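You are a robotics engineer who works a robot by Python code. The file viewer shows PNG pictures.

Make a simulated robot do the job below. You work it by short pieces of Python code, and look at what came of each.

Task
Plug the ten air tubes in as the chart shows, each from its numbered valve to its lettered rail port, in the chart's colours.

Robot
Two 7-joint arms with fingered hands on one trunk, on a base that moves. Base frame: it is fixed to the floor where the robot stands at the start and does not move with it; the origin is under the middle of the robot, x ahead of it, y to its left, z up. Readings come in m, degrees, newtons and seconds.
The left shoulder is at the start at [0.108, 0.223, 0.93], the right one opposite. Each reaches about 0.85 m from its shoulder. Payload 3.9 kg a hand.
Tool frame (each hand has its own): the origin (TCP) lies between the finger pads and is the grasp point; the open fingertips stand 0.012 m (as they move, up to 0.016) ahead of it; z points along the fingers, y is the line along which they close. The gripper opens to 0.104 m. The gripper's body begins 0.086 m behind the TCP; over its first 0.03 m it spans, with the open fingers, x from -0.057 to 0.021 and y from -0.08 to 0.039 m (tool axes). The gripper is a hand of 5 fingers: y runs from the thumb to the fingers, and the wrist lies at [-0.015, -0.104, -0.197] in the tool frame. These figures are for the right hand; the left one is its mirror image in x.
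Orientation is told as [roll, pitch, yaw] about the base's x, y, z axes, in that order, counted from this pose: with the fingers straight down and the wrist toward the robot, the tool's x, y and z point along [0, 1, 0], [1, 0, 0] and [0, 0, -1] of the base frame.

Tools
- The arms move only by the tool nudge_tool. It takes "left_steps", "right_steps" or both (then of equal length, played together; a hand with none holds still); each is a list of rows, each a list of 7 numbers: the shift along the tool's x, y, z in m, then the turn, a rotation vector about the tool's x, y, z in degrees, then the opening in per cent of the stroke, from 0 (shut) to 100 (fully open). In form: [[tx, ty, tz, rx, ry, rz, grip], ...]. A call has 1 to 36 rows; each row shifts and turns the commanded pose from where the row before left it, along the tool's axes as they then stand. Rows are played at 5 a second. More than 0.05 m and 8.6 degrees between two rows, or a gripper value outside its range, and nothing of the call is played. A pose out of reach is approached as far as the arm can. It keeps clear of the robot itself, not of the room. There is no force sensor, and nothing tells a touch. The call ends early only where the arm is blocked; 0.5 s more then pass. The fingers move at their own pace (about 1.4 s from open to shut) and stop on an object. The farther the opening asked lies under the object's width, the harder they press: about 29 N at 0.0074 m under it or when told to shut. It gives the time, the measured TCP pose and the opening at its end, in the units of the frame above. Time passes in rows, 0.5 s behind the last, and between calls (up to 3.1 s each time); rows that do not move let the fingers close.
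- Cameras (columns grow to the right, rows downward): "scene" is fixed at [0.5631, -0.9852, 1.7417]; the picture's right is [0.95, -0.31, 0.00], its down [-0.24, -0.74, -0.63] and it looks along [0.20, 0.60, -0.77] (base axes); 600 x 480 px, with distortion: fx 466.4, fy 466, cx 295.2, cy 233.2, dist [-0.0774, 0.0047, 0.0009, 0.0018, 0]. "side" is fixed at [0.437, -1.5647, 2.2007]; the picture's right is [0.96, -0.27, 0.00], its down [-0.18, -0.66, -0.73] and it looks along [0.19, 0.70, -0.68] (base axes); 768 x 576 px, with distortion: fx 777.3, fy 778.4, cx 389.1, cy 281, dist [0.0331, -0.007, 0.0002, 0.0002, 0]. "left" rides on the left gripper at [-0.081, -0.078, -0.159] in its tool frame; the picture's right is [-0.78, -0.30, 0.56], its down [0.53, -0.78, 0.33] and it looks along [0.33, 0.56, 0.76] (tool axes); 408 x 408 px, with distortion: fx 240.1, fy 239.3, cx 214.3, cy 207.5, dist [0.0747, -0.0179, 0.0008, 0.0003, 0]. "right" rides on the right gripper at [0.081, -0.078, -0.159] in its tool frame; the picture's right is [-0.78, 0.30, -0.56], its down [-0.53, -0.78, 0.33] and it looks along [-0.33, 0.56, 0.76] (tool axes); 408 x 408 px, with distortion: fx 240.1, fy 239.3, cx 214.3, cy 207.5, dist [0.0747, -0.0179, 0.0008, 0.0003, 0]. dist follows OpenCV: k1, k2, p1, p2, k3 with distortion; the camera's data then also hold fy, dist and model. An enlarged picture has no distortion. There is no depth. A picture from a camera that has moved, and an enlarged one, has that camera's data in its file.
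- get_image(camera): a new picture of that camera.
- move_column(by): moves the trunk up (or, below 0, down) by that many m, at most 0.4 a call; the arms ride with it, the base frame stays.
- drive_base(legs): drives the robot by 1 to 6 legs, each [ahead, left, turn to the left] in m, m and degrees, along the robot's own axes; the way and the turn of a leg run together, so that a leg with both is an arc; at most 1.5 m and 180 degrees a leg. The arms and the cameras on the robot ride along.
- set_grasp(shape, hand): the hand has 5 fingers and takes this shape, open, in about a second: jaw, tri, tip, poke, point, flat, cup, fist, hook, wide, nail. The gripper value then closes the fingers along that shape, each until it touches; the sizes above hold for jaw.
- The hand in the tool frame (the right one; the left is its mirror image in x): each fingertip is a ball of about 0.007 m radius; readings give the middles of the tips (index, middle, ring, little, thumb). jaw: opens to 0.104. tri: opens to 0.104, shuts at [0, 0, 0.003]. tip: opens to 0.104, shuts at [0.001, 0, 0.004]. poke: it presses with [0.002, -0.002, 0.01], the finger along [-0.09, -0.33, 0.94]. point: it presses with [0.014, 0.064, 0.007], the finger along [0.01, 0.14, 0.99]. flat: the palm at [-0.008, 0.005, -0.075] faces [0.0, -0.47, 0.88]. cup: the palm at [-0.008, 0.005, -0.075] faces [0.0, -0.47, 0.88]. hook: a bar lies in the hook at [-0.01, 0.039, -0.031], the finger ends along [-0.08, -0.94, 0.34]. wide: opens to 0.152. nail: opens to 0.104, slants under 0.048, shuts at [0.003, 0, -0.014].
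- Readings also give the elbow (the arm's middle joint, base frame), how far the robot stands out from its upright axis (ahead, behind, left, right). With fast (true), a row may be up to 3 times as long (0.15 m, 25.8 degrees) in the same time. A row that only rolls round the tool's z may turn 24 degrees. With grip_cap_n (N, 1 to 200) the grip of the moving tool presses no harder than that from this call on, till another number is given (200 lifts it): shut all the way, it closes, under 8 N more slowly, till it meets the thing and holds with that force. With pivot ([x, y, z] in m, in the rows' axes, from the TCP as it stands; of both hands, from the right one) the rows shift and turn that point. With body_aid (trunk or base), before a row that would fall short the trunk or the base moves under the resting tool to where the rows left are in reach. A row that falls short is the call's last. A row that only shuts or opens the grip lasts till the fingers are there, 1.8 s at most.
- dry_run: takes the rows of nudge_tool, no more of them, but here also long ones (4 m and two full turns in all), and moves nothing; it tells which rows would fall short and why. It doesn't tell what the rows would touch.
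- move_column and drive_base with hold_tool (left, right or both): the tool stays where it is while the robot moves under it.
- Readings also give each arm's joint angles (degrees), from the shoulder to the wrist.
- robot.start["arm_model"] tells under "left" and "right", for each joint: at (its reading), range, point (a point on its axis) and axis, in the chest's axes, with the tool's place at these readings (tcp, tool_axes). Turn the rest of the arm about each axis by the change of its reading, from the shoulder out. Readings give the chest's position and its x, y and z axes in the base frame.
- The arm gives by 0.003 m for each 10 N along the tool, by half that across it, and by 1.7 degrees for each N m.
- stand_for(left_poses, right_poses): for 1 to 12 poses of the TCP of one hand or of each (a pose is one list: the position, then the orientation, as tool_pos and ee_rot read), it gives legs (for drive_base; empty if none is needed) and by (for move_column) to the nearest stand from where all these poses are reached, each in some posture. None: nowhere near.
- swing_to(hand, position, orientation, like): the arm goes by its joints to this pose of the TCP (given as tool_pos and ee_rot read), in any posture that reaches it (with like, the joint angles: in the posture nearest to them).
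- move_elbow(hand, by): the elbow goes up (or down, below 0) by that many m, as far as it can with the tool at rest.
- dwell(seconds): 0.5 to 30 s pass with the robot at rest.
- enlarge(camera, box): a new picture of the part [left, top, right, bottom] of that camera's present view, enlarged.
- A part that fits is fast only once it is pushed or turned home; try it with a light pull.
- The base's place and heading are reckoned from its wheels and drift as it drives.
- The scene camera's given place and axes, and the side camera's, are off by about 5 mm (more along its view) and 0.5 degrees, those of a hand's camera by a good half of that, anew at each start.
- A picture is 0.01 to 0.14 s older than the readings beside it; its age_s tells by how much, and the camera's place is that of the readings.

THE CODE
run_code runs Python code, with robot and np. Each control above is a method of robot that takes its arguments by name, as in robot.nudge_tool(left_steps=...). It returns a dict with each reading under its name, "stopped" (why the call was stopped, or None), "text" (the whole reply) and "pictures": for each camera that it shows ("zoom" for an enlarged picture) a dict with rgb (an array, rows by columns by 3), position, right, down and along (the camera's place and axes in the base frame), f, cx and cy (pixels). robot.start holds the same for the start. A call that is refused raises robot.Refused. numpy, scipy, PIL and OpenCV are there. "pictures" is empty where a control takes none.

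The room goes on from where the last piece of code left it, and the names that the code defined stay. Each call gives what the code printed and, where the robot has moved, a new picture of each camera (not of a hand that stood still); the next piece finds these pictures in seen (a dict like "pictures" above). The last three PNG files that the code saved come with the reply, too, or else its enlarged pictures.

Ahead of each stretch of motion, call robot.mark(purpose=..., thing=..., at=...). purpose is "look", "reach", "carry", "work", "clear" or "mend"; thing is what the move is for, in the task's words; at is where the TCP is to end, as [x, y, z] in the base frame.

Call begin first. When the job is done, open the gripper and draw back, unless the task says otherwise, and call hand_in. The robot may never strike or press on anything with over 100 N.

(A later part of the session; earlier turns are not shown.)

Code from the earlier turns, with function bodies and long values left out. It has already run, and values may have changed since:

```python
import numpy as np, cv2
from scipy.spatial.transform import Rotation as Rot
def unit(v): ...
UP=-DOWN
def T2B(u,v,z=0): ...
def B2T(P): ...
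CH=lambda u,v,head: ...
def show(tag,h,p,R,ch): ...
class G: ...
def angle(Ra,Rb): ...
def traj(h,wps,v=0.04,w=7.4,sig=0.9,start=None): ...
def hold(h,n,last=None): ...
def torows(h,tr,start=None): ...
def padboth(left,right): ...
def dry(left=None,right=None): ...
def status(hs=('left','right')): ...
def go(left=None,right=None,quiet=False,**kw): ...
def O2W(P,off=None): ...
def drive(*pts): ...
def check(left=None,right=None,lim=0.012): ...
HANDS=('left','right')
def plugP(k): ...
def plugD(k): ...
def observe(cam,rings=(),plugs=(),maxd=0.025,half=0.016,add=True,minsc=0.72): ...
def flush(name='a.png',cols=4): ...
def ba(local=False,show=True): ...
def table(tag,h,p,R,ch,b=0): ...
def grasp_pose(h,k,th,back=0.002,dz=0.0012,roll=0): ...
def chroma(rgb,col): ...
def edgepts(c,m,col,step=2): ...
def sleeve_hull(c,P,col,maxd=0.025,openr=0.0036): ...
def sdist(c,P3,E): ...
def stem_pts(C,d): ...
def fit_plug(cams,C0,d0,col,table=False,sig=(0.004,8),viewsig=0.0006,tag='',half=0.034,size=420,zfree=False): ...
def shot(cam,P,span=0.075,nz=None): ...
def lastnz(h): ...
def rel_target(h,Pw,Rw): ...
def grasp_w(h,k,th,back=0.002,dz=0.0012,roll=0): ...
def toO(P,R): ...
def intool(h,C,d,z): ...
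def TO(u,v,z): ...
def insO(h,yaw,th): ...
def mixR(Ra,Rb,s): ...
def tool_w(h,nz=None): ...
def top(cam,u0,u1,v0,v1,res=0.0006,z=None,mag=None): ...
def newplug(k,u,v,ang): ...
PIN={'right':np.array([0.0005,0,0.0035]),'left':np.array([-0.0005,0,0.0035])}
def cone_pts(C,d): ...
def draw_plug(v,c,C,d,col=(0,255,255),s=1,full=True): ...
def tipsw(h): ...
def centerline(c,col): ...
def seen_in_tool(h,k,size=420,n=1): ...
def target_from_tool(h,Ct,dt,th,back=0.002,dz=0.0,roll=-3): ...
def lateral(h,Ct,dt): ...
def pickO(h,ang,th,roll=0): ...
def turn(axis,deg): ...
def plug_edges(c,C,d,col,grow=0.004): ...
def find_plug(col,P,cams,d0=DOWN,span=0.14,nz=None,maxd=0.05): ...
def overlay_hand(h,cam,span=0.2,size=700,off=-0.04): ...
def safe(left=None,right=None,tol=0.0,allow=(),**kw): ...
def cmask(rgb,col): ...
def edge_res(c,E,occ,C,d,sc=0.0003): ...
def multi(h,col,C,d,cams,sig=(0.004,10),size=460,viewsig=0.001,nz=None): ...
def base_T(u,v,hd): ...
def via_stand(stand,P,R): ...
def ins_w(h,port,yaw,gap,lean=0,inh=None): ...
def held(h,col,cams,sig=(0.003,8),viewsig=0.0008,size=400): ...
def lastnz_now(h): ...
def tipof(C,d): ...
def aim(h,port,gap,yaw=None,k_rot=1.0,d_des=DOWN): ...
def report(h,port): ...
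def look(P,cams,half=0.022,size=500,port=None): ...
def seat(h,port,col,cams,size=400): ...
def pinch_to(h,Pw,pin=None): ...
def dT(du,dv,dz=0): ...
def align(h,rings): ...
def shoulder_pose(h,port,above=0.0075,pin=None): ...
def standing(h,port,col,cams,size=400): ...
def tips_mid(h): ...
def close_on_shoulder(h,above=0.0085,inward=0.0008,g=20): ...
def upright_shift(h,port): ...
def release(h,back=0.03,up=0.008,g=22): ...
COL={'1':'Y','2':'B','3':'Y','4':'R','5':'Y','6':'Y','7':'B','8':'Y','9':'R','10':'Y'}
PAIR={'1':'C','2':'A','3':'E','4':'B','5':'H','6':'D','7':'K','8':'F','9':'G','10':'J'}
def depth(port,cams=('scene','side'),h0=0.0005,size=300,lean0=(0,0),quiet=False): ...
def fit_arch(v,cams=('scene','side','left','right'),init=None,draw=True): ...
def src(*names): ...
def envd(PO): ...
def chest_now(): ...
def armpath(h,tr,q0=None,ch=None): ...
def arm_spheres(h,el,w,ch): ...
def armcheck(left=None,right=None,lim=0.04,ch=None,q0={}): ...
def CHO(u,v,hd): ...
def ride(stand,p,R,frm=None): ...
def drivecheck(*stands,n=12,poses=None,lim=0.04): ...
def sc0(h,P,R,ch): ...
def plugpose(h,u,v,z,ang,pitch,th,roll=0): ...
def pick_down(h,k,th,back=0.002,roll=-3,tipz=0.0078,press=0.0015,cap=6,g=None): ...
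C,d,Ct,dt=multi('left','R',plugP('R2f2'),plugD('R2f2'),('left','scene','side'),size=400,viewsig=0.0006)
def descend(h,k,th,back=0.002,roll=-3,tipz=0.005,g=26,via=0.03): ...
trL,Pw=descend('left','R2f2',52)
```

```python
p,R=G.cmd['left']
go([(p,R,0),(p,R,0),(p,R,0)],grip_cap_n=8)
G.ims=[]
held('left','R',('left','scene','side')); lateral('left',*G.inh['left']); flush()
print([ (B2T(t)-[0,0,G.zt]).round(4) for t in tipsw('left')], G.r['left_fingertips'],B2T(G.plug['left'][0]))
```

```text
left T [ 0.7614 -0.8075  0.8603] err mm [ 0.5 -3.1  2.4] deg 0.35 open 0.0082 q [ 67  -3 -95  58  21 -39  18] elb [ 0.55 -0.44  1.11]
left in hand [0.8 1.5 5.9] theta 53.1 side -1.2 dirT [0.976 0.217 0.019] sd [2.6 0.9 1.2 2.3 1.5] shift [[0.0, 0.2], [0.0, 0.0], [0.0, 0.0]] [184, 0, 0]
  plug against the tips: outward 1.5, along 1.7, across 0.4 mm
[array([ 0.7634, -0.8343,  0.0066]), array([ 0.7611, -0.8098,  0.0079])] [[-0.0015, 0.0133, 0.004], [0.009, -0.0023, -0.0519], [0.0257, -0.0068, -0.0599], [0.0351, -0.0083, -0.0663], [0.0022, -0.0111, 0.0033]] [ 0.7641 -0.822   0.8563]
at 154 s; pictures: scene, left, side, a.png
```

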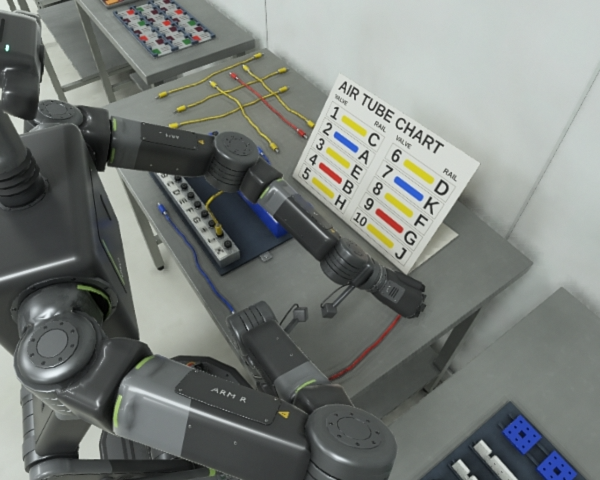

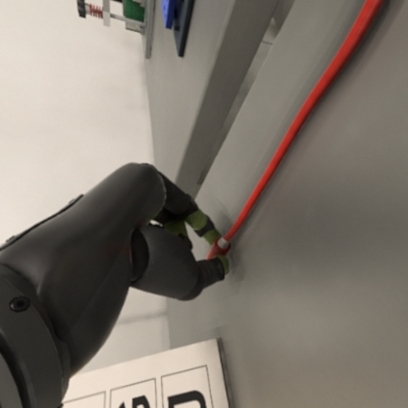

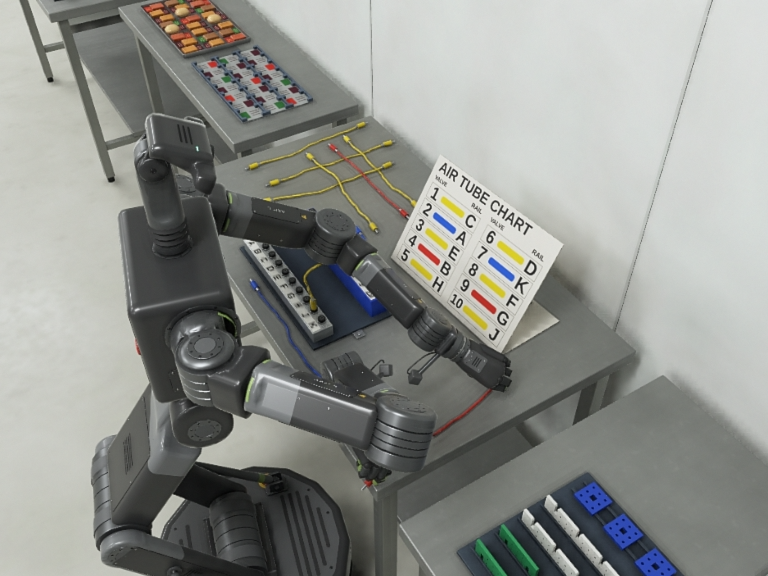

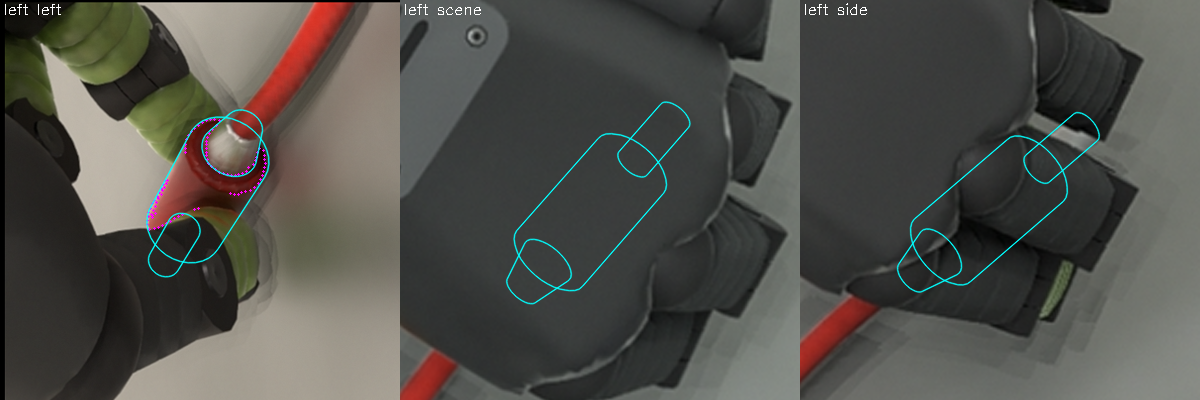

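```python
code='''
def safe(left=None,right=None,tol=0.0,allow=(),**kw):
    w=check(left,right)
    for k,v in w.items():
        lim=0.015 if k[0]=='both' else (-0.0045 if (k[1]=='table' and k[2]=='tips') else tol)
        if v[0]<lim and (k[1] not in allow): raise RuntimeError('clearance %s %s'%(k,v))
    armcheck(left,right)
    for k,v in G.aw.items():
        if k[1] not in ('joint margin','reach') and v[0]<0.008 and ('arm '+k[1]) not in allow: raise RuntimeError('arm clearance %s %s'%(k,v))
    d,n=padboth(left,right); k=int(np.ceil(n/36)); dd={h:(t[k-1::k] if n%k==0 else t[k-1::k]+[t[-1]]) for h,t in d.items()}
    o=robot.dry_run(**{h+'_steps':torows(h,t) for h,t in dd.items()})
    if not o['text'].startswith('every row is in reach'): raise RuntimeError(o['text'])
    return go(left,right,**kw)
def chordframe(a):
    a=unit(a); b=unit(np.cross(UP,a)); return np.c_[a,b,np.cross(a,b)]
def sstep(s): s=np.clip(s,0,1); return s*s*(3-2*s)
def archpath(end,n=None,start=None,zlead=0.7,lag=0.15,pw=1.6,bulge=None,v=0.036,w=7.0,spinlag=0.0,rotlag=0.0):
    """both hands from their present hold of a tube to the poses 'end', keeping the tube slack and its bend in one plane"""
    st=G.cmd if start is None else start; C={};Fr=[]
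    for i,X in enumerate((st,end)):
        for h in HANDS: C[h,i]=X[h][0]+X[h][1]@G.inh[h][0]
        Fr.append(chordframe(C['left',i]-C['right',i]))
    m=[(C['left',i]+C['right',i])/2 for i in (0,1)]; L=[np.linalg.norm(C['left',i]-C['right',i]) for i in (0,1)]; par={}
    for h in HANDS:
        A,B=Fr[0].T@st[h][1],Fr[1].T@end[h][1]; dt=G.inh[h][1]; d0,d1=A@dt,B@dt; ax=np.cross(d0,d1); sw=unit(ax)*np.arctan2(np.linalg.norm(ax),d0@d1)
        tw=Rot.from_matrix(Rot.from_rotvec(-sw).as_matrix()@B@A.T).as_rotvec(); par[h]=(A,sw,tw)
    def at(s):
        sl=np.clip((s-lag)/(1-lag),0,1); mm=m[0]+(m[1]-m[0])*sl; mm[2]=m[0][2]+(m[1][2]-m[0][2])*(1-(1-min(s/zlead,1))**1.5)
        if bulge is not None: mm=mm+np.asarray(bulge)*np.sin(np.pi*sl)
        a0,a1=Fr[0][:,0],Fr[1][:,0]; y0=np.arctan2(a0[1],a0[0]); dy=(np.arctan2(a1[1],a1[0])-y0+np.pi)%(2*np.pi)-np.pi; e=np.arcsin(a0[2])+(np.arcsin(a1[2])-np.arcsin(a0[2]))*s; y=y0+dy*sl
        F=chordframe([np.cos(y)*np.cos(e),np.sin(y)*np.cos(e),np.sin(e)]); sr=np.clip((s-rotlag)/(1-rotlag),0,1); l=L[0]+(L[1]-L[0])*sr**pw; o={}; ss=np.clip((sr-spinlag)/(1-spinlag),0,1)
        for h,sg in (('left',1),('right',-1)):
            A,sw,tw=par[h]; R=F@Rot.from_rotvec(sw*sr).as_matrix()@Rot.from_rotvec(tw*ss).as_matrix()@A; o[h]=(mm+sg*F[:,0]*l/2-R@G.inh[h][0],R)
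        return o
    S=np.linspace(0,1,101); O=[at(s) for s in S]
    cost=np.r_[0,np.cumsum([max(max(np.linalg.norm(b[h][0]-a[h][0])/v,angle(a[h][1],b[h][1])/w) for h in HANDS) for a,b in zip(O,O[1:])])]
    ramp=3; n=int(np.ceil(cost[-1]+ramp)); t=np.linspace(0,n,n*20+1); sp=np.minimum(1,np.minimum(t,n-t)/ramp); cs=np.r_[0,np.cumsum(sp[1:])]; cs*=cost[-1]/cs[-1]
    O=[at(np.interp(c,cost,S)) for c in cs[20::20]]
    print('arch path: %d rows, span %.3f -> %.3f, twist'%(n,*L),{h:round(float(np.degrees(np.linalg.norm(par[h][2])))) for h in HANDS})
    return [[(o[h][0],o[h][1],0) for o in O] for h in HANDS]
def carry_poses(stand,v,gap,yl=-38,yr=-82,lean=0,shift=(0,0)):
    o={}
    for h,port,yaw in (('left',v,yl),('right',PAIR[v],yr)):
        P,R=ins_w(h,port,yaw,gap,lean); o[h]=via_stand(stand,P+T2B(*shift),R)
    return o
'''
open('lib11.py','w').write(code); exec(code)
s=open('lib10.py').read().replace("    print('arms:',","    G.aw=worst; print('arms:',"); open('lib10.py','w').write(s); exec(s)
SP=(0.11,-0.14,-30)
E=carry_poses(SP,'9',0.205,lean=8,shift=(-0.02,0.01))
print({h:B2T(O2W(E[h][0])) for h in E})
p,R=G.cmd['left']; st={'left':(p+UP*0.012,R),'right':(G.cmd['right'][0]+UP*0.002+dT(0.001,0),G.cmd['right'][1])}
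trL,trR=archpath(E,start=st)
trL=[(p+UP*0.005,R,0),(st['left'][0],R,0)]+trL; trR=hold('right',1)+[(*st['right'],0)]+trR
check(trL,trR); armcheck(trL,trR); dry(trL,trR); drivecheck(SP,poses=E)
for h,port,yaw in (('left','9',-38),('right','G',-82)): show(h,h,*ins_w(h,port,yaw,0),CH(*SP))
```

```text
{'left': array([ 0.7928, -0.6872,  1.1589]), 'right': array([ 0.6169, -0.6669,  1.1361])}
arch path: 19 rows, span 0.381 -> 0.174, twist {'left': 64, 'right': 40}
check(21 rows): left table ttip 2.4mm@0
arms: left arches -34@0; both arms 56@1; right joint margin -6@8 | left end q [ 78  27 -58  76  83 -59  50] elb [ 0.59 -0.28  1.18] | right end q [  78   23  -85  136   14 -114  171] elb [ 0.43 -0.95  1.17]
dry(21 rows): right hand would fall short: row 6, 7, 8, 9, 12 (row 6: joint 4 at its end (1 is at the shoulder); short by 0.015 m and 3.0 degrees; another posture of the arm reaches the last pose; with body_aid the robot looks for a place from which the rows are in reach)
left fingertips at the last pose, as now bent (base frame): [[0.963, -0.43, 1.156], [0.954, -0.381, 1.188], [0.951, -0.364, 1.182], [0.951, -0.352, 1.179], [0.939, -0.425, 1.157]]
right fingertips at the last pose, as now bent (base frame): [[0.784, -0.46, 1.135], [0.732, -0.492, 1.153], [0.719, -0.499, 1.141], [0.711, -0.504, 1.132], [0.768, -0.443, 1.138]]
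drive: clear
left           b0 s=3.3 psi=  75 (np.float64(-35.0), np.float64(140.0)) [ 64.  26. -74.  62. 109. -28.  17.] [0.53 0.02 1.11]
left           b1 s=1.7 psi= 115 (np.float64(14.999999999999998), np.float64(140.0)) [  85.   24. -118.   62.   11.   16.  146.] [ 0.55 -0.    1.2 ]
right          b0 s=2.0 psi=  15 (np.float64(0.0), np.float64(130.0)) [  6.  10. -49. 114. -46. -67. 130.] [ 0.03 -0.4   0.92]
right          b1 s=2.0 psi=  15 (np.float64(0.0), np.float64(75.0)) [  6.  10. -49. 114. 134.  67. -50.] [ 0.03 -0.4   0.92]
at 154 s; pictures: scene, side
```

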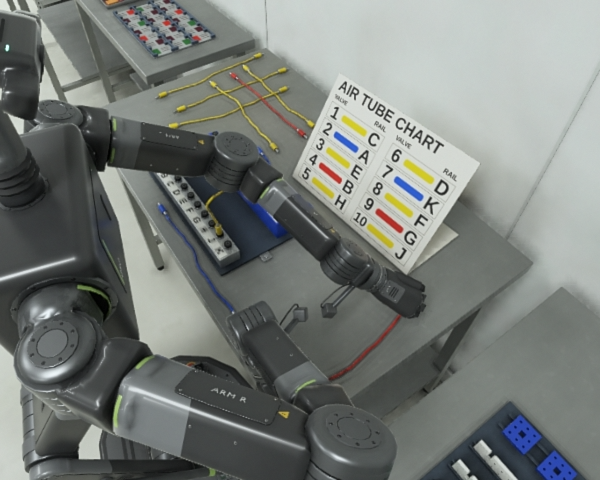

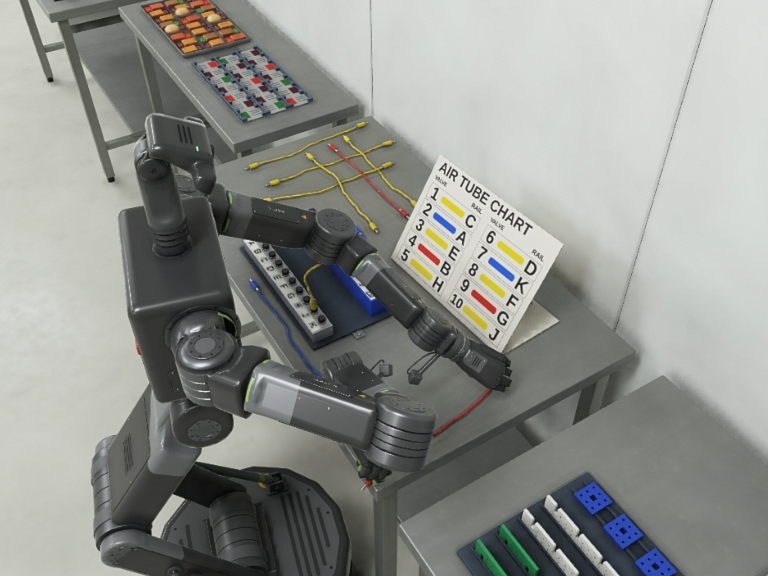

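```python
def trial(E,lift=('left',),**kw):
    st={h:(G.cmd[h][0]+UP*(0.012 if h in lift else 0.002),G.cmd[h][1]) for h in HANDS}
    trs=archpath(E,start=st,**kw); out=[]
    for h,t in zip(HANDS,trs):
        p,R=G.cmd[h]; out.append([(p+(st[h][0]-p)*0.4,R,0),(*st[h],0)]+t)
    check(*out); armcheck(*out); o=robot.dry_run(left_steps=torows('left',out[0]),right_steps=torows('right',out[1])); print(o['text'].split('\n')[0][:250]); return out
E=carry_poses(SP,'9',0.2,lean=0,shift=(0.0,0.0))
for kw in (dict(lag=0,zlead=1,bulge=dT(0.06,0)),dict(lag=0,zlead=0.9,bulge=dT(0.07,-0.03))):
    trL,trR=trial(E,**kw)
print([B2T(O2W(t[0])).round(3).tolist() for t in trL[::3]])
```

```text
arch path: 19 rows, span 0.382 -> 0.174, twist {'left': 73, 'right': 35}
check(21 rows): left table ttip 2.2mm@0
arms: left arches -34@0; both arms 57@1; right joint margin 3@17 | left end q [ 80  30 -67  72  95 -44  43] elb [ 0.58 -0.27  1.19] | right end q [  81   22  -90  132   10 -112  167] elb [ 0.44 -0.95  1.18]
every row is in reach
arch path: 19 rows, span 0.382 -> 0.174, twist {'left': 73, 'right': 35}
check(21 rows): left table ttip 2.2mm@0
arms: left arches -34@0; both arms 57@1; right joint margin 3@19 | left end q [ 80  30 -67  72  95 -44  43] elb [ 0.58 -0.27  1.19] | right end q [  81   22  -90  132   10 -112  167] elb [ 0.44 -0.95  1.18]
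every row is in reach
[[0.76, -0.818, 0.863], [0.775, -0.817, 0.889], [0.829, -0.814, 0.963], [0.868, -0.804, 1.034], [0.879, -0.782, 1.095], [0.862, -0.746, 1.139], [0.825, -0.702, 1.154]]
at 154 s; pictures: scene, side
```

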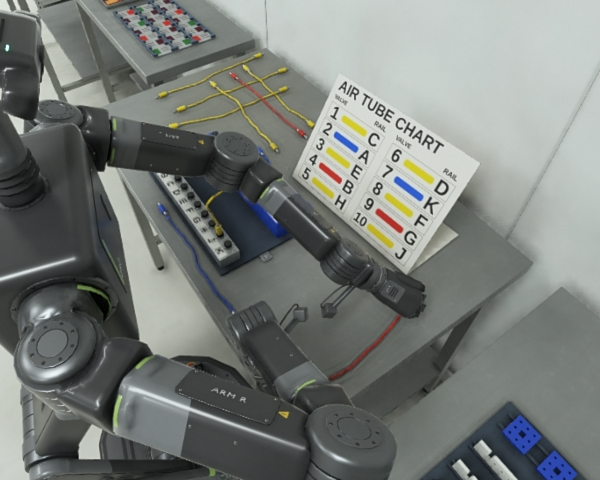

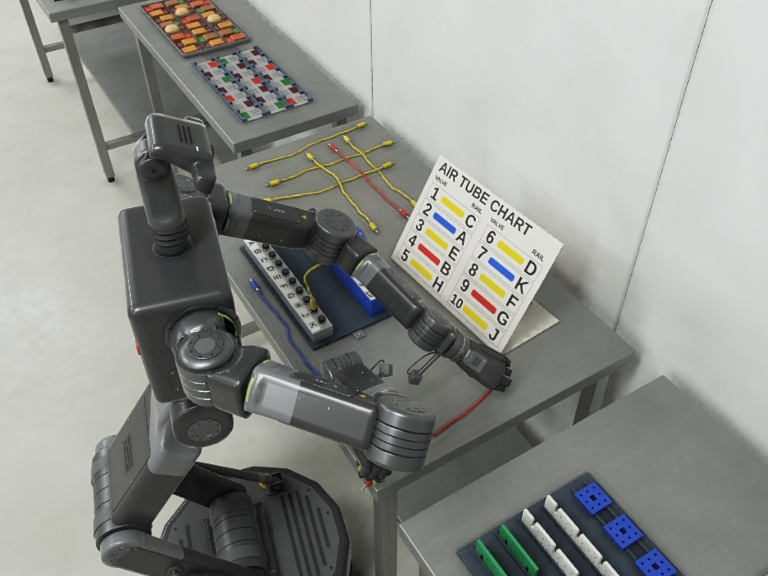

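```python
trL,trR=trial(E,lag=0,zlead=0.9,bulge=dT(0.055,-0.02))
ap=armpath('left',trL); ch=chest_now()
for i in range(0,len(ap),2):
    A,r=arm_spheres('left',ap[i][1],ap[i][2],ch); print(i,B2T(O2W(ap[i][1])).round(3),'%.0f'%((envd(A)['arches']-r).min()*1000))
```

```text
arch path: 19 rows, span 0.382 -> 0.174, twist {'left': 73, 'right': 35}
check(21 rows): left table ttip 2.2mm@0
arms: left arches -34@0; both arms 57@1; right joint margin 3@19 | left end q [ 80  30 -67  72  95 -44  43] elb [ 0.58 -0.27  1.19] | right end q [  81   22  -90  132   10 -112  167] elb [ 0.44 -0.95  1.18]
every row is in reach
0 [ 0.551 -0.449  1.107] -34
2 [ 0.556 -0.444  1.113] -29
4 [ 0.569 -0.423  1.132] -17
6 [ 0.578 -0.409  1.148] 3
8 [ 0.579 -0.411  1.155] 15
10 [ 0.582 -0.414  1.169] 28
12 [ 0.587 -0.401  1.179] 43
14 [ 0.591 -0.367  1.182] 65
16 [ 0.592 -0.324  1.187] 93
18 [ 0.588 -0.284  1.192] 117
20 [ 0.585 -0.272  1.191] 122
at 154 s; pictures: scene, side
```

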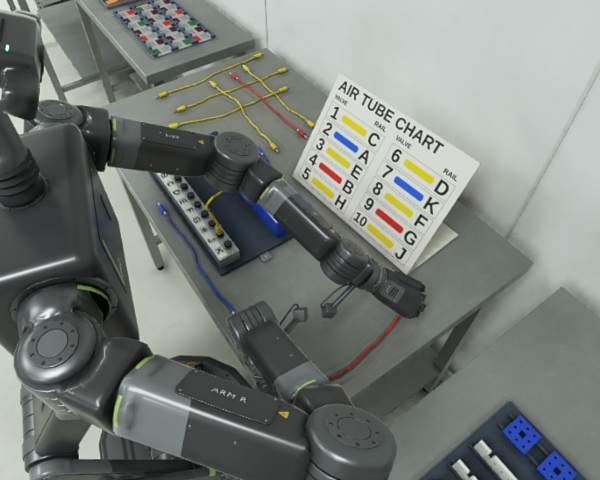

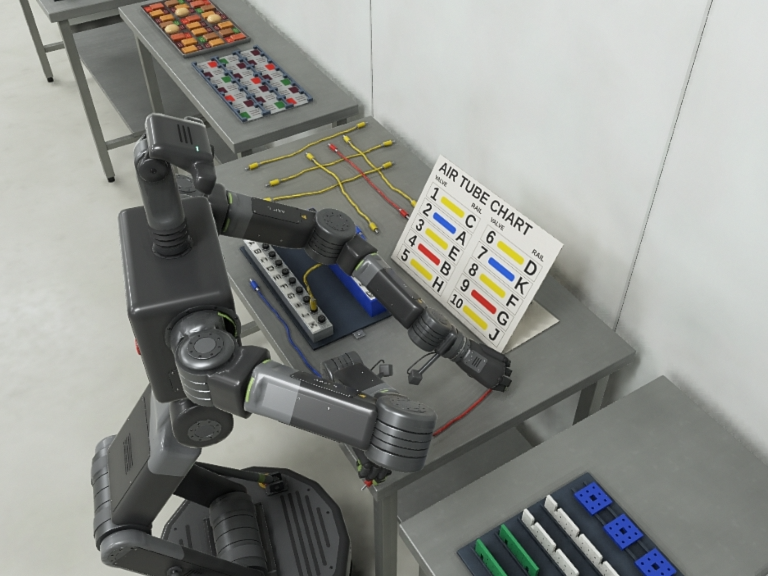

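```python
robot.mark(purpose='carry',thing='red air tube',at=[float(x) for x in G.po['9']+UP*0.03])
safe(trL,trR,allow=('arm arches',))
G.ims=[]
for h in HANDS: held(h,'R',(h,'scene','side')); lateral(h,*G.inh[h])
flush(cols=3)
```

```text
check(21 rows): left table ttip 2.2mm@0
arms: left arches -34@0; both arms 57@1; right joint margin 3@19 | left end q [ 80  30 -67  72  95 -44  43] elb [ 0.58 -0.27  1.19] | right end q [  81   22  -90  132   10 -112  167] elb [ 0.44 -0.95  1.18]
left T [ 0.8153 -0.6776  1.1538] err mm [ 0.1 -1.1  0.4] deg 0.23 open 0.0074 q [ 87  32 -81  74 105 -36  42] elb [ 0.58 -0.25  1.23]
right T [ 0.6383 -0.6591  1.1325] err mm [-0.6 -1.7  0.8] deg 0.09 open 0.01 q [  84   22  -94  132   13 -112  172] elb [ 0.44 -0.94  1.21]
left in hand [0.7 1.  6.9] theta 50.4 side 2.7 dirT [ 0.049 -0.067 -0.997] sd [0.6 0.6 0.7 0.8 0.8] shift [[0.2, 1.2], [0.5, -0.4], [0.6, -0.3]] [146, 104, 108]
  plug against the tips: outward 2.7, along 1.9, across 0.4 mm
right in hand [-0.1 -3.   8. ] theta 63.8 side -1.8 dirT [ 0.011  0.012 -1.   ] sd [0.7 0.7 0.9 0.7 0.6] shift [[0.2, 0.2], [0.0, -0.2], [0.3, -0.0]] [154, 101, 88]
  plug against the tips: outward 4.3, along 3.3, across -1.5 mm
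at 159 s; pictures: scene, right, left, side, a.png
```

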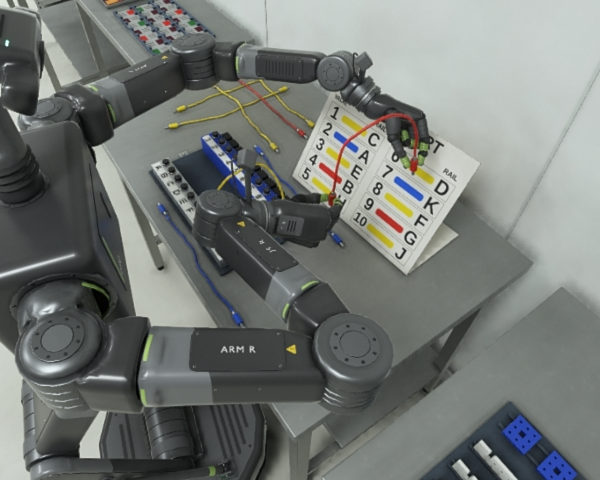

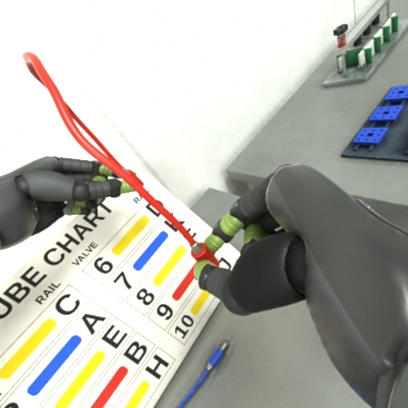

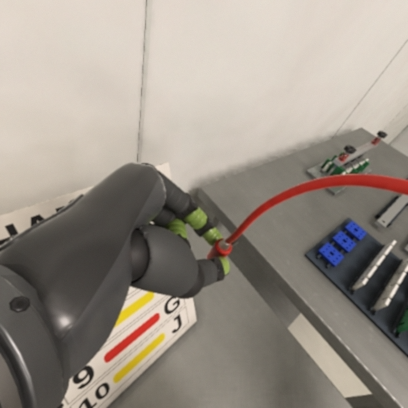

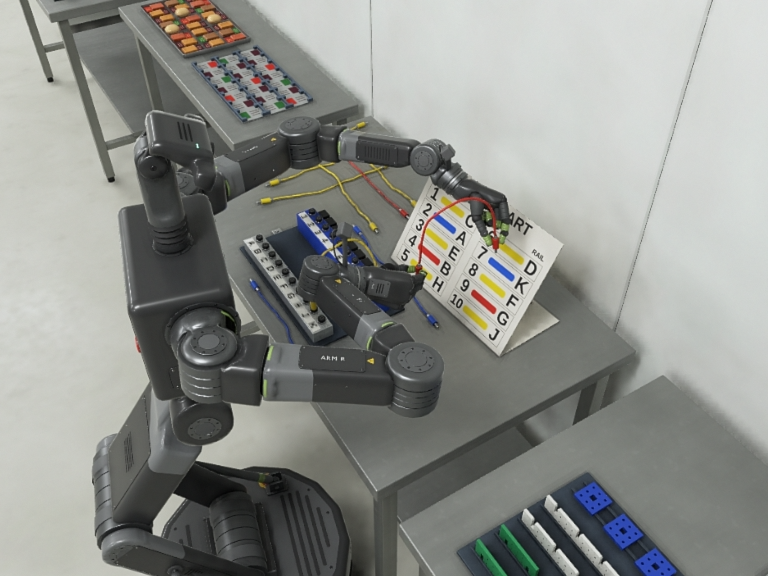

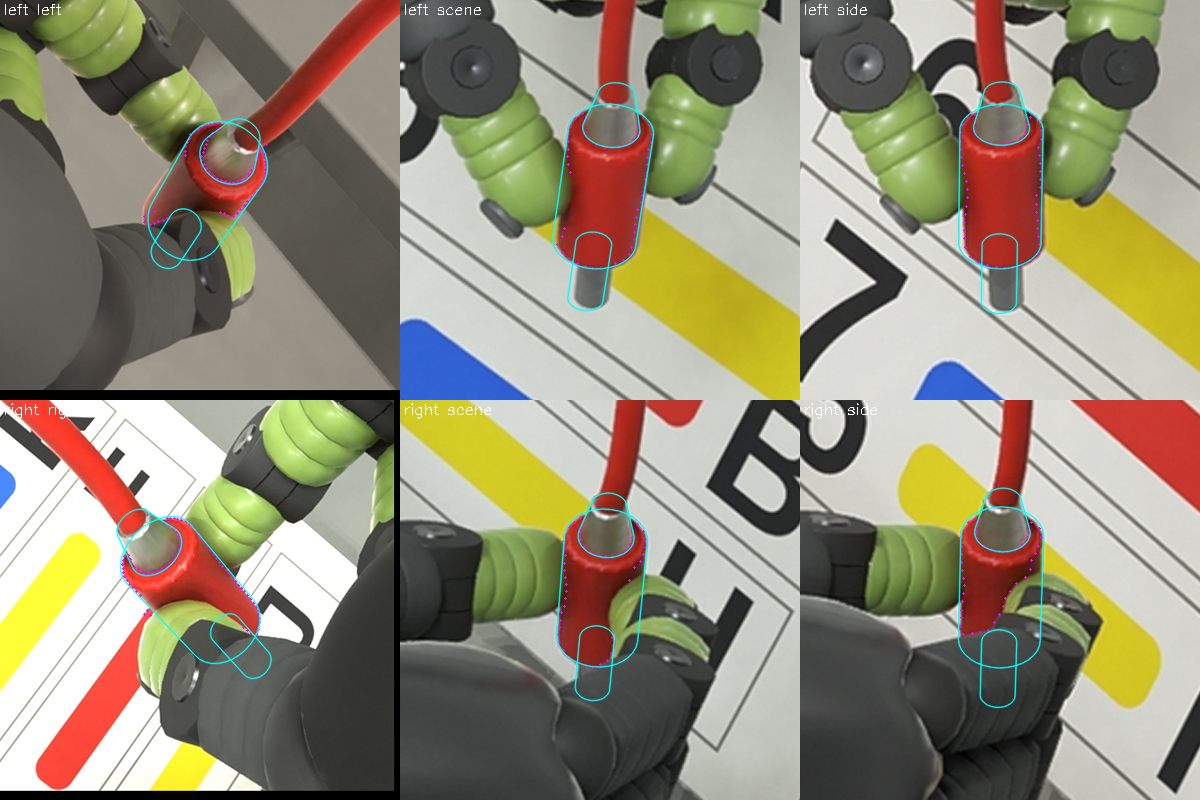

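```python
drivecheck(SP)
drive(SP); status()
G.ims=[]
observe('left',rings=list('123456789')+list('ABCDEFGHK')); observe('right',rings=list('123456789')+list('ABCDEFGHK')); ba(local=True)
for h in HANDS: held(h,'R',(h,'scene','side')); lateral(h,*G.inh[h])
report('left','9'); report('right','G')
G.ims=[]; fit_arch('10',cams=('scene','side')); depth('10'); depth('J'); flush(cols=3)
```

```text
drive: clear
base [  0.111  -0.132 -29.14 ] None
left T [ 0.6603 -0.4256  1.1537] err mm [0. 0. 0.] deg 0.00 open 0.008 q [ 87  32 -81  74 105 -36  43] elb [0.56 0.05 1.23]
right T [ 0.4967 -0.3604  1.1312] err mm [0. 0. 0.] deg 0.00 open 0.0101 q [  84   22  -94  132   13 -112  172] elb [ 0.23 -0.58  1.21]
left 7(7.7,-2.0) 8(7.8,-2.0) 9(7.9,-1.9)
right 4(7.7,-2.2) 5(7.7,-2.2) 6(7.7,-2.1) 7(7.7,-2.0) F(7.9,-2.1) G(8.0,-2.0) H(7.9,-2.0)
off [-2.2 -9.2] -0.53 rms 0.19
 nz left [-0.1 -0.1  0. ] [-0.    0.01  0.04]
 nz right [-0.1 -0.2 -0.4] [-0.01 -0.02 -0.03]
left in hand [0.1 2.3 7.2] theta 49.2 side 2.5 dirT [ 0.013 -0.092 -0.996] sd [0.5 0.7 0.7 0.8 0.5] shift [[0.2, 0.3], [0.1, -0.1], [0.2, -0.1]] [147, 103, 94]
  plug against the tips: outward 2.9, along 2.3, across 1.1 mm
right in hand [ 0.5 -3.6  7.1] theta 63.5 side -2.2 dirT [ 0.019  0.016 -1.   ] sd [0.5 0.7 0.7 0.8 0.9] shift [[-0.2, -0.0], [-0.1, 0.2], [0.1, 0.1]] [158, 68, 64]
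  plug against the tips: outward 3.8, along 2.4, across -2.0 mm
  left -> 9: tip off (u,v) -4.27 -1.88, height 200.01 mm; lean 0.7 -5.3 deg
  right -> G: tip off (u,v) -3.88 2.15, height 201.98 mm; lean 1.1 0.9 deg
arch 10 top [ 0.584 -0.452  1.076] len 0.346
10: sleeve -0.44 mm above the collar, lean -2.1 -4.3 [95, 95]
J: sleeve -1.14 mm above the collar, lean 0.5 -3.5 [95, 95]
at 163 s; pictures: scene, right, left, side, a.png
```

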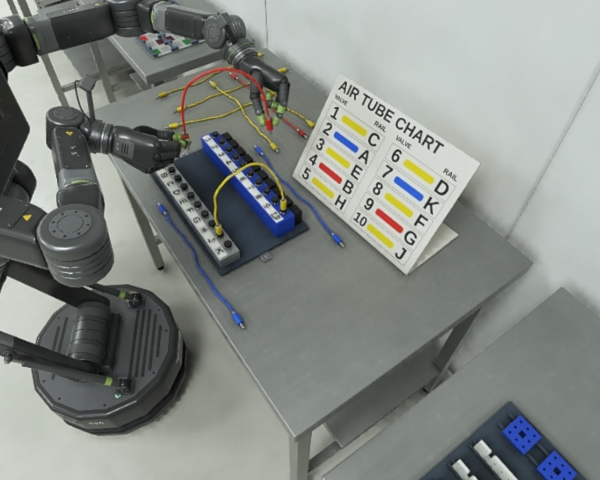

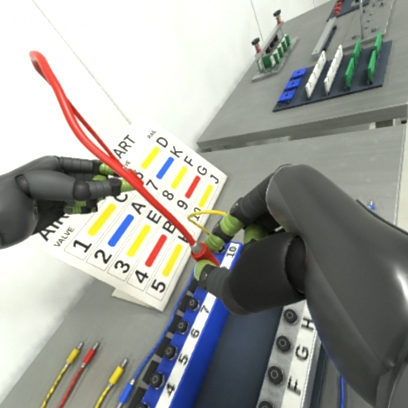

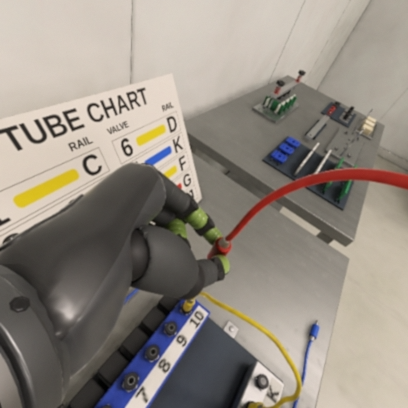

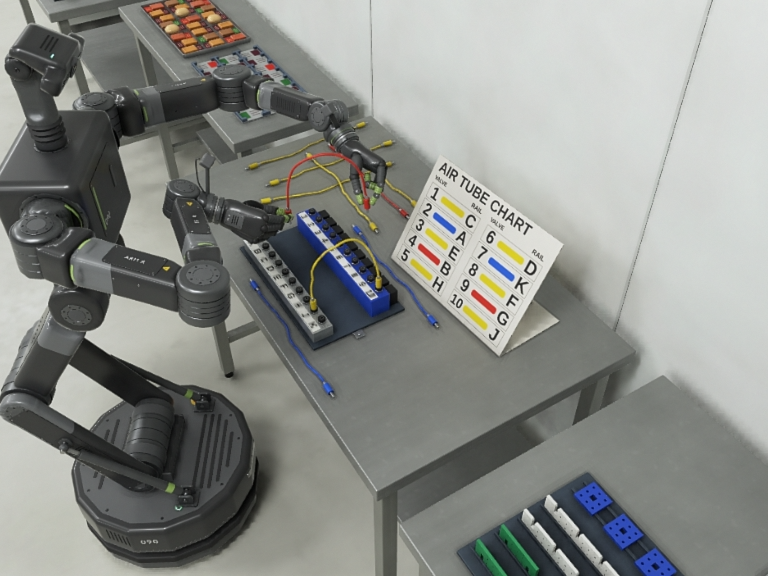

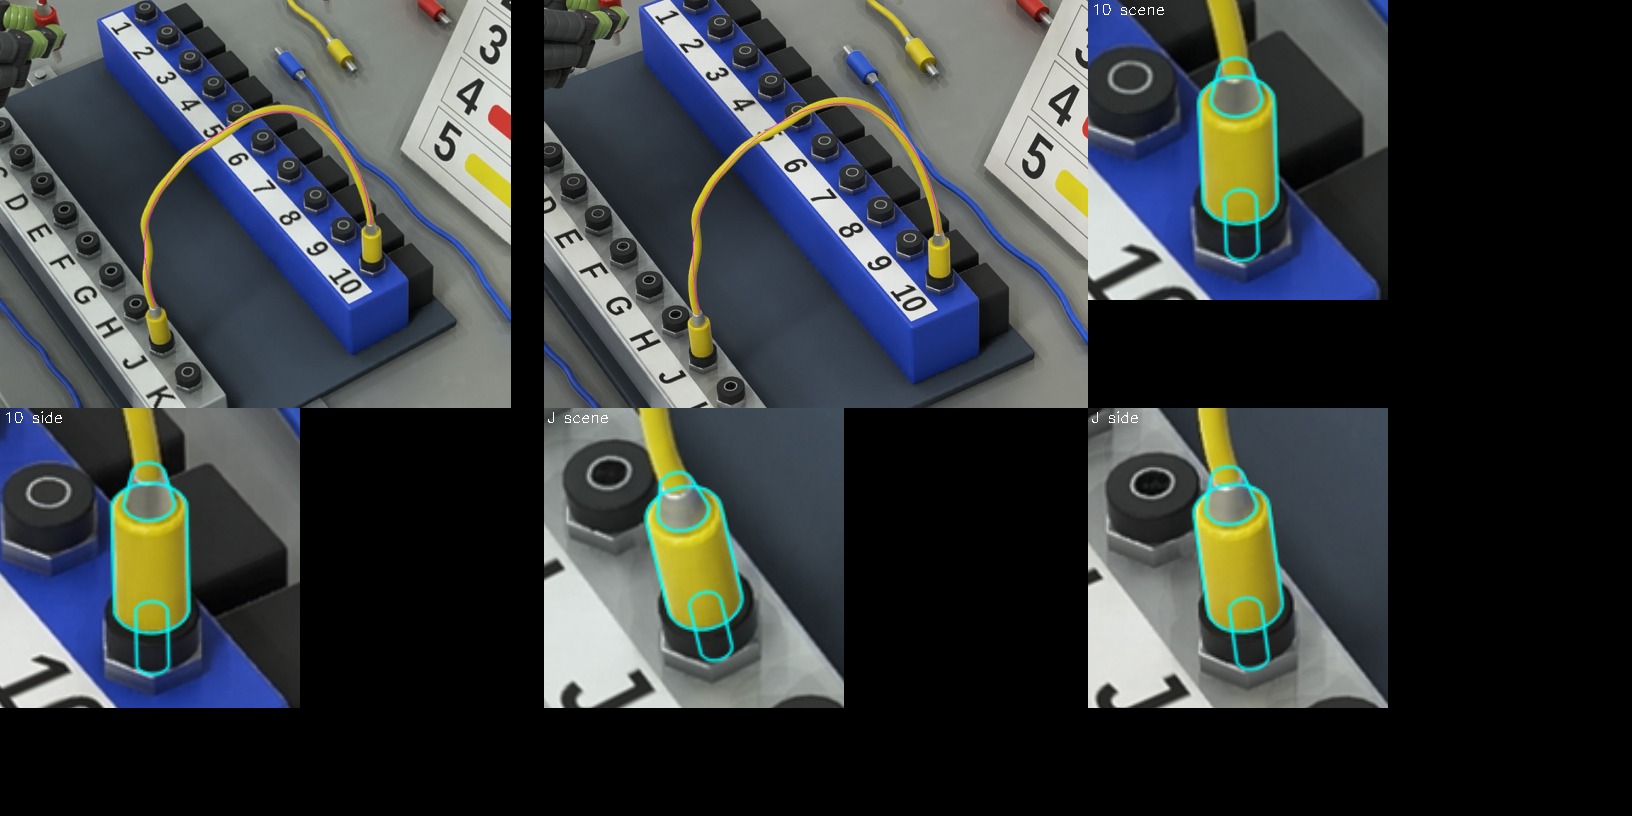

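```python
def lower_both(v,gl=0.006,gr=0.008,yl=-38,yr=-82,mid=None):
    out=[]
    for h,port,gap,yaw in (('left',v,gl,yl),('right',PAIR[v],gr,yr)):
        P,R=aim(h,port,gap,yaw); p,R0_=G.cmd[h]; hgt=(p-P)[2]
        wps=[(P+UP*min(0.12,hgt*0.6)+(0 if mid is None else mid[h]),R,0,0.035),(P+UP*0.025,R,0,0.035),(P,R,0,0.012)]
        out.append(traj(h,wps,sig=1.0))
    return out
trL,trR=lower_both('9')
robot.mark(purpose='carry',thing='red air tube',at=[float(x) for x in G.po['9']+UP*0.035])
safe(trL,trR)
G.ims=[]
def remeasure(v,hs=HANDS,cams=None):
    col=COL[v]; free=[k for k in G.po if k not in G.done]
    for h in HANDS: observe(h,rings=[k for k in free if k not in (v,PAIR[v])],half=0.005)
    ba(local=True,show=False)
    for h in hs:
        held(h,col,(cams or {}).get(h,('left','right','scene','side') if h=='left' else ('right','left','scene','side'))); lateral(h,*G.inh[h]); report(h,v if h=='left' else PAIR[v])
remeasure('9'); flush(cols=4)
```

```text
check(10 rows): clear
arms: right joint margin 4@0 | left end q [ 70  25 -82  60 109 -30  23] elb [0.54 0.01 1.14] | right end q [ 47  24 -92 114 -25 -94 164] elb [ 0.14 -0.55  1.03]
left T [ 0.664  -0.4292  0.9598] err mm [-0.2 -2.9 -0.5] deg 0.16 open 0.008 q [ 69  25 -81  61 107 -30  24] elb [0.54 0.02 1.14]
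right T [ 0.4991 -0.3612  0.9391] err mm [-2.2  0.3  1.6] deg 0.07 open 0.0101 q [ 38  24 -83 114 -30 -90 157] elb [ 0.12 -0.53  1.  ]
left 7(-0.0,-1.3) K(0.3,-1.7)
right 4(-0.6,0.2) 5(-0.6,0.1) E(-1.0,-0.1) 6(-0.6,-0.0) F(-0.9,-0.2) 7(-0.6,-0.1) 8(-0.6,-0.2) H(-0.9,-0.3)
left in hand [0.1 2.2 6.8] theta 50.1 side 2.3 dirT [ 0.008  0.014 -1.   ] sd [0.5 0.5 0.6 0.6 0.5] shift [[0.1, 0.2], [-0.0, -0.2], [-0.1, -0.0], [0.1, -0.1]] [153, 121, 84, 78]
  plug against the tips: outward 2.6, along 1.9, across 1.0 mm
  left -> 9: tip off (u,v) -0.35 -0.82, height 5.76 mm; lean 0.4 0.8 deg
right in hand [ 0.6 -3.5  7.7] theta 63.1 side -1.8 dirT [ 0.007 -0.006 -1.   ] sd [0.5 0.7 0.8 0.8 0.8] shift [[-0.1, -0.0], [-0.1, 0.0], [-0.0, 0.0]] [155, 59, 62]
  plug against the tips: outward 4.4, along 2.6, across -1.9 mm
  right -> G: tip off (u,v) -0.00 0.46, height 8.52 mm; lean 0.4 -0.4 deg
at 165 s; pictures: scene, right, left, side, a.png
```

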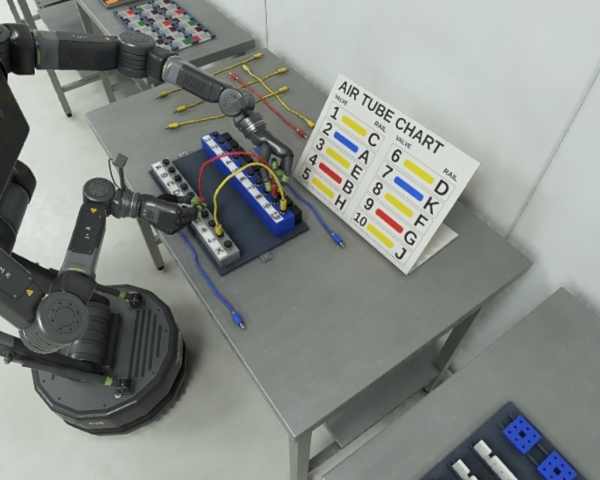

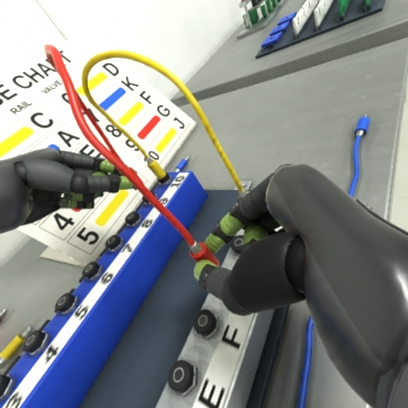

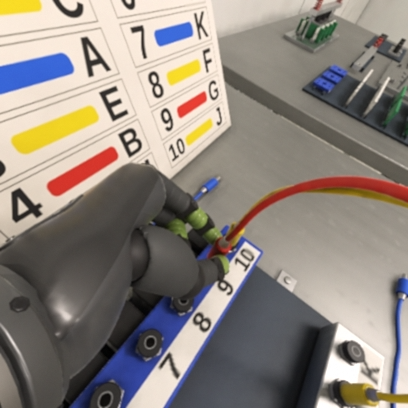

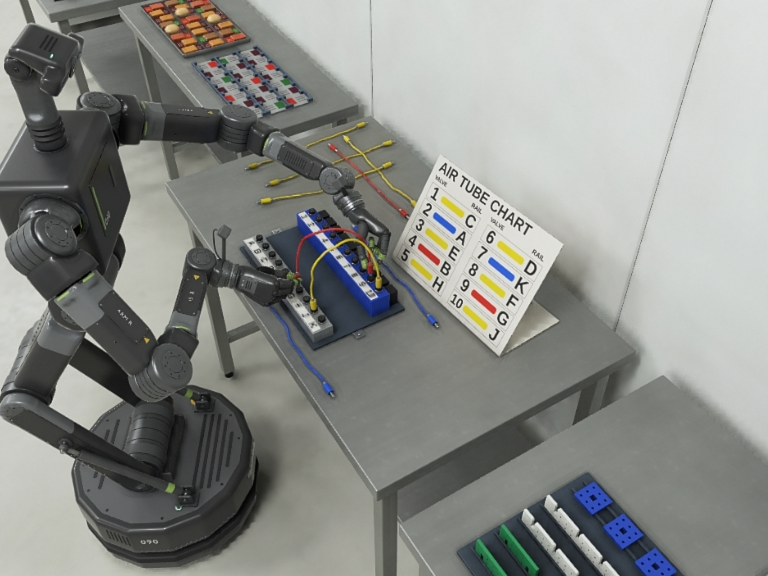

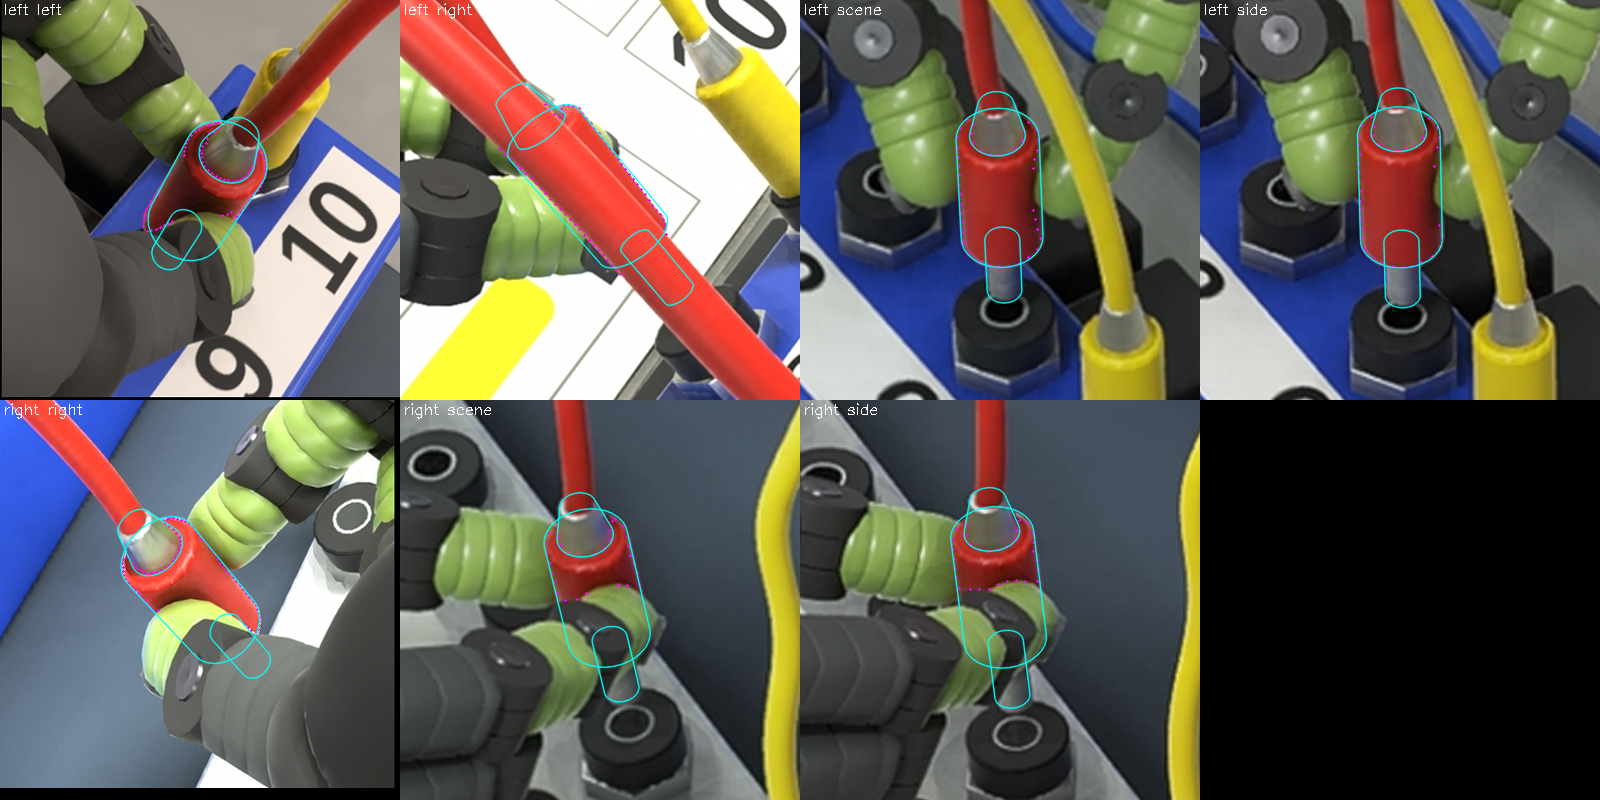

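```python
def enter(h,port,deep=0.006):
    P,R=aim(h,port,0.002,k_rot=0.7); return traj(h,[(P,R,0,0.003),(P-UP*(0.002+deep),R,0,0.003)],sig=0.5)
robot.mark(purpose='work',thing='red air tube',at=[float(x) for x in G.po['9']+UP*0.025])
trL=enter('left','9'); trR=enter('right','G',0.0055)
safe(trL,trR,allow=('ports',))
G.ims=[]
remeasure('9',cams={'left':('left','scene','side')}); flush(cols=3)
```

```text
check(6 rows): clear
arms: clear | left end q [ 68  24 -80  58 110 -30  19] elb [0.53 0.01 1.13] | right end q [ 37  24 -83 112 -30 -88 158] elb [ 0.11 -0.53  1.  ]
left T [ 0.6623 -0.4281  0.951 ] err mm [-2.2 -3.5  2.5] deg 0.23 open 0.0087 q [ 68  24 -79  60 108 -30  21] elb [0.53 0.02 1.12]
right T [ 0.4995 -0.3616  0.9263] err mm [-2.   0.5  2.9] deg 0.10 open 0.0105 q [ 32  23 -78 113 -33 -86 154] elb [ 0.1  -0.51  0.98]
left 6(-0.7,-1.7) 7(-0.7,-1.7) K(-1.4,-2.6)
right 4(-0.3,0.5) 5(-0.3,0.5) E(-0.3,0.6) 6(-0.3,0.5) F(-0.3,0.5) 7(-0.3,0.5) 8(-0.6,0.5) K(-0.4,0.4)
left in hand [-0.4  1.8  6.3] theta 47.9 side 5.1 dirT [ 0.019 -0.057 -0.998] sd [0.5 0.6 0.7 0.7 0.4] shift [[0.3, 0.3], [-0.0, -0.1], [0.3, -0.2]] [153, 78, 77]
  plug against the tips: outward 2.6, along 1.1, across 1.2 mm
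  left -> 9: tip off (u,v) -0.73 -0.95, height -2.87 mm; lean 1.1 -3.3 deg
right in hand [ 1.5 -3.5  7.5] theta 63.8 side -1.7 dirT [-0.008 -0.003 -1.   ] sd [0.5 0.7 0.8 0.8 0.8] shift [[-0.2, -0.0], [-0.1, 0.2], [-0.0, 0.0]] [158, 58, 64]
  plug against the tips: outward 4.6, along 1.7, across -2.0 mm
  right -> G: tip off (u,v) -0.18 0.13, height -3.02 mm; lean -0.5 -0.2 deg
at 167 s; pictures: scene, right, left, side, a.png
```

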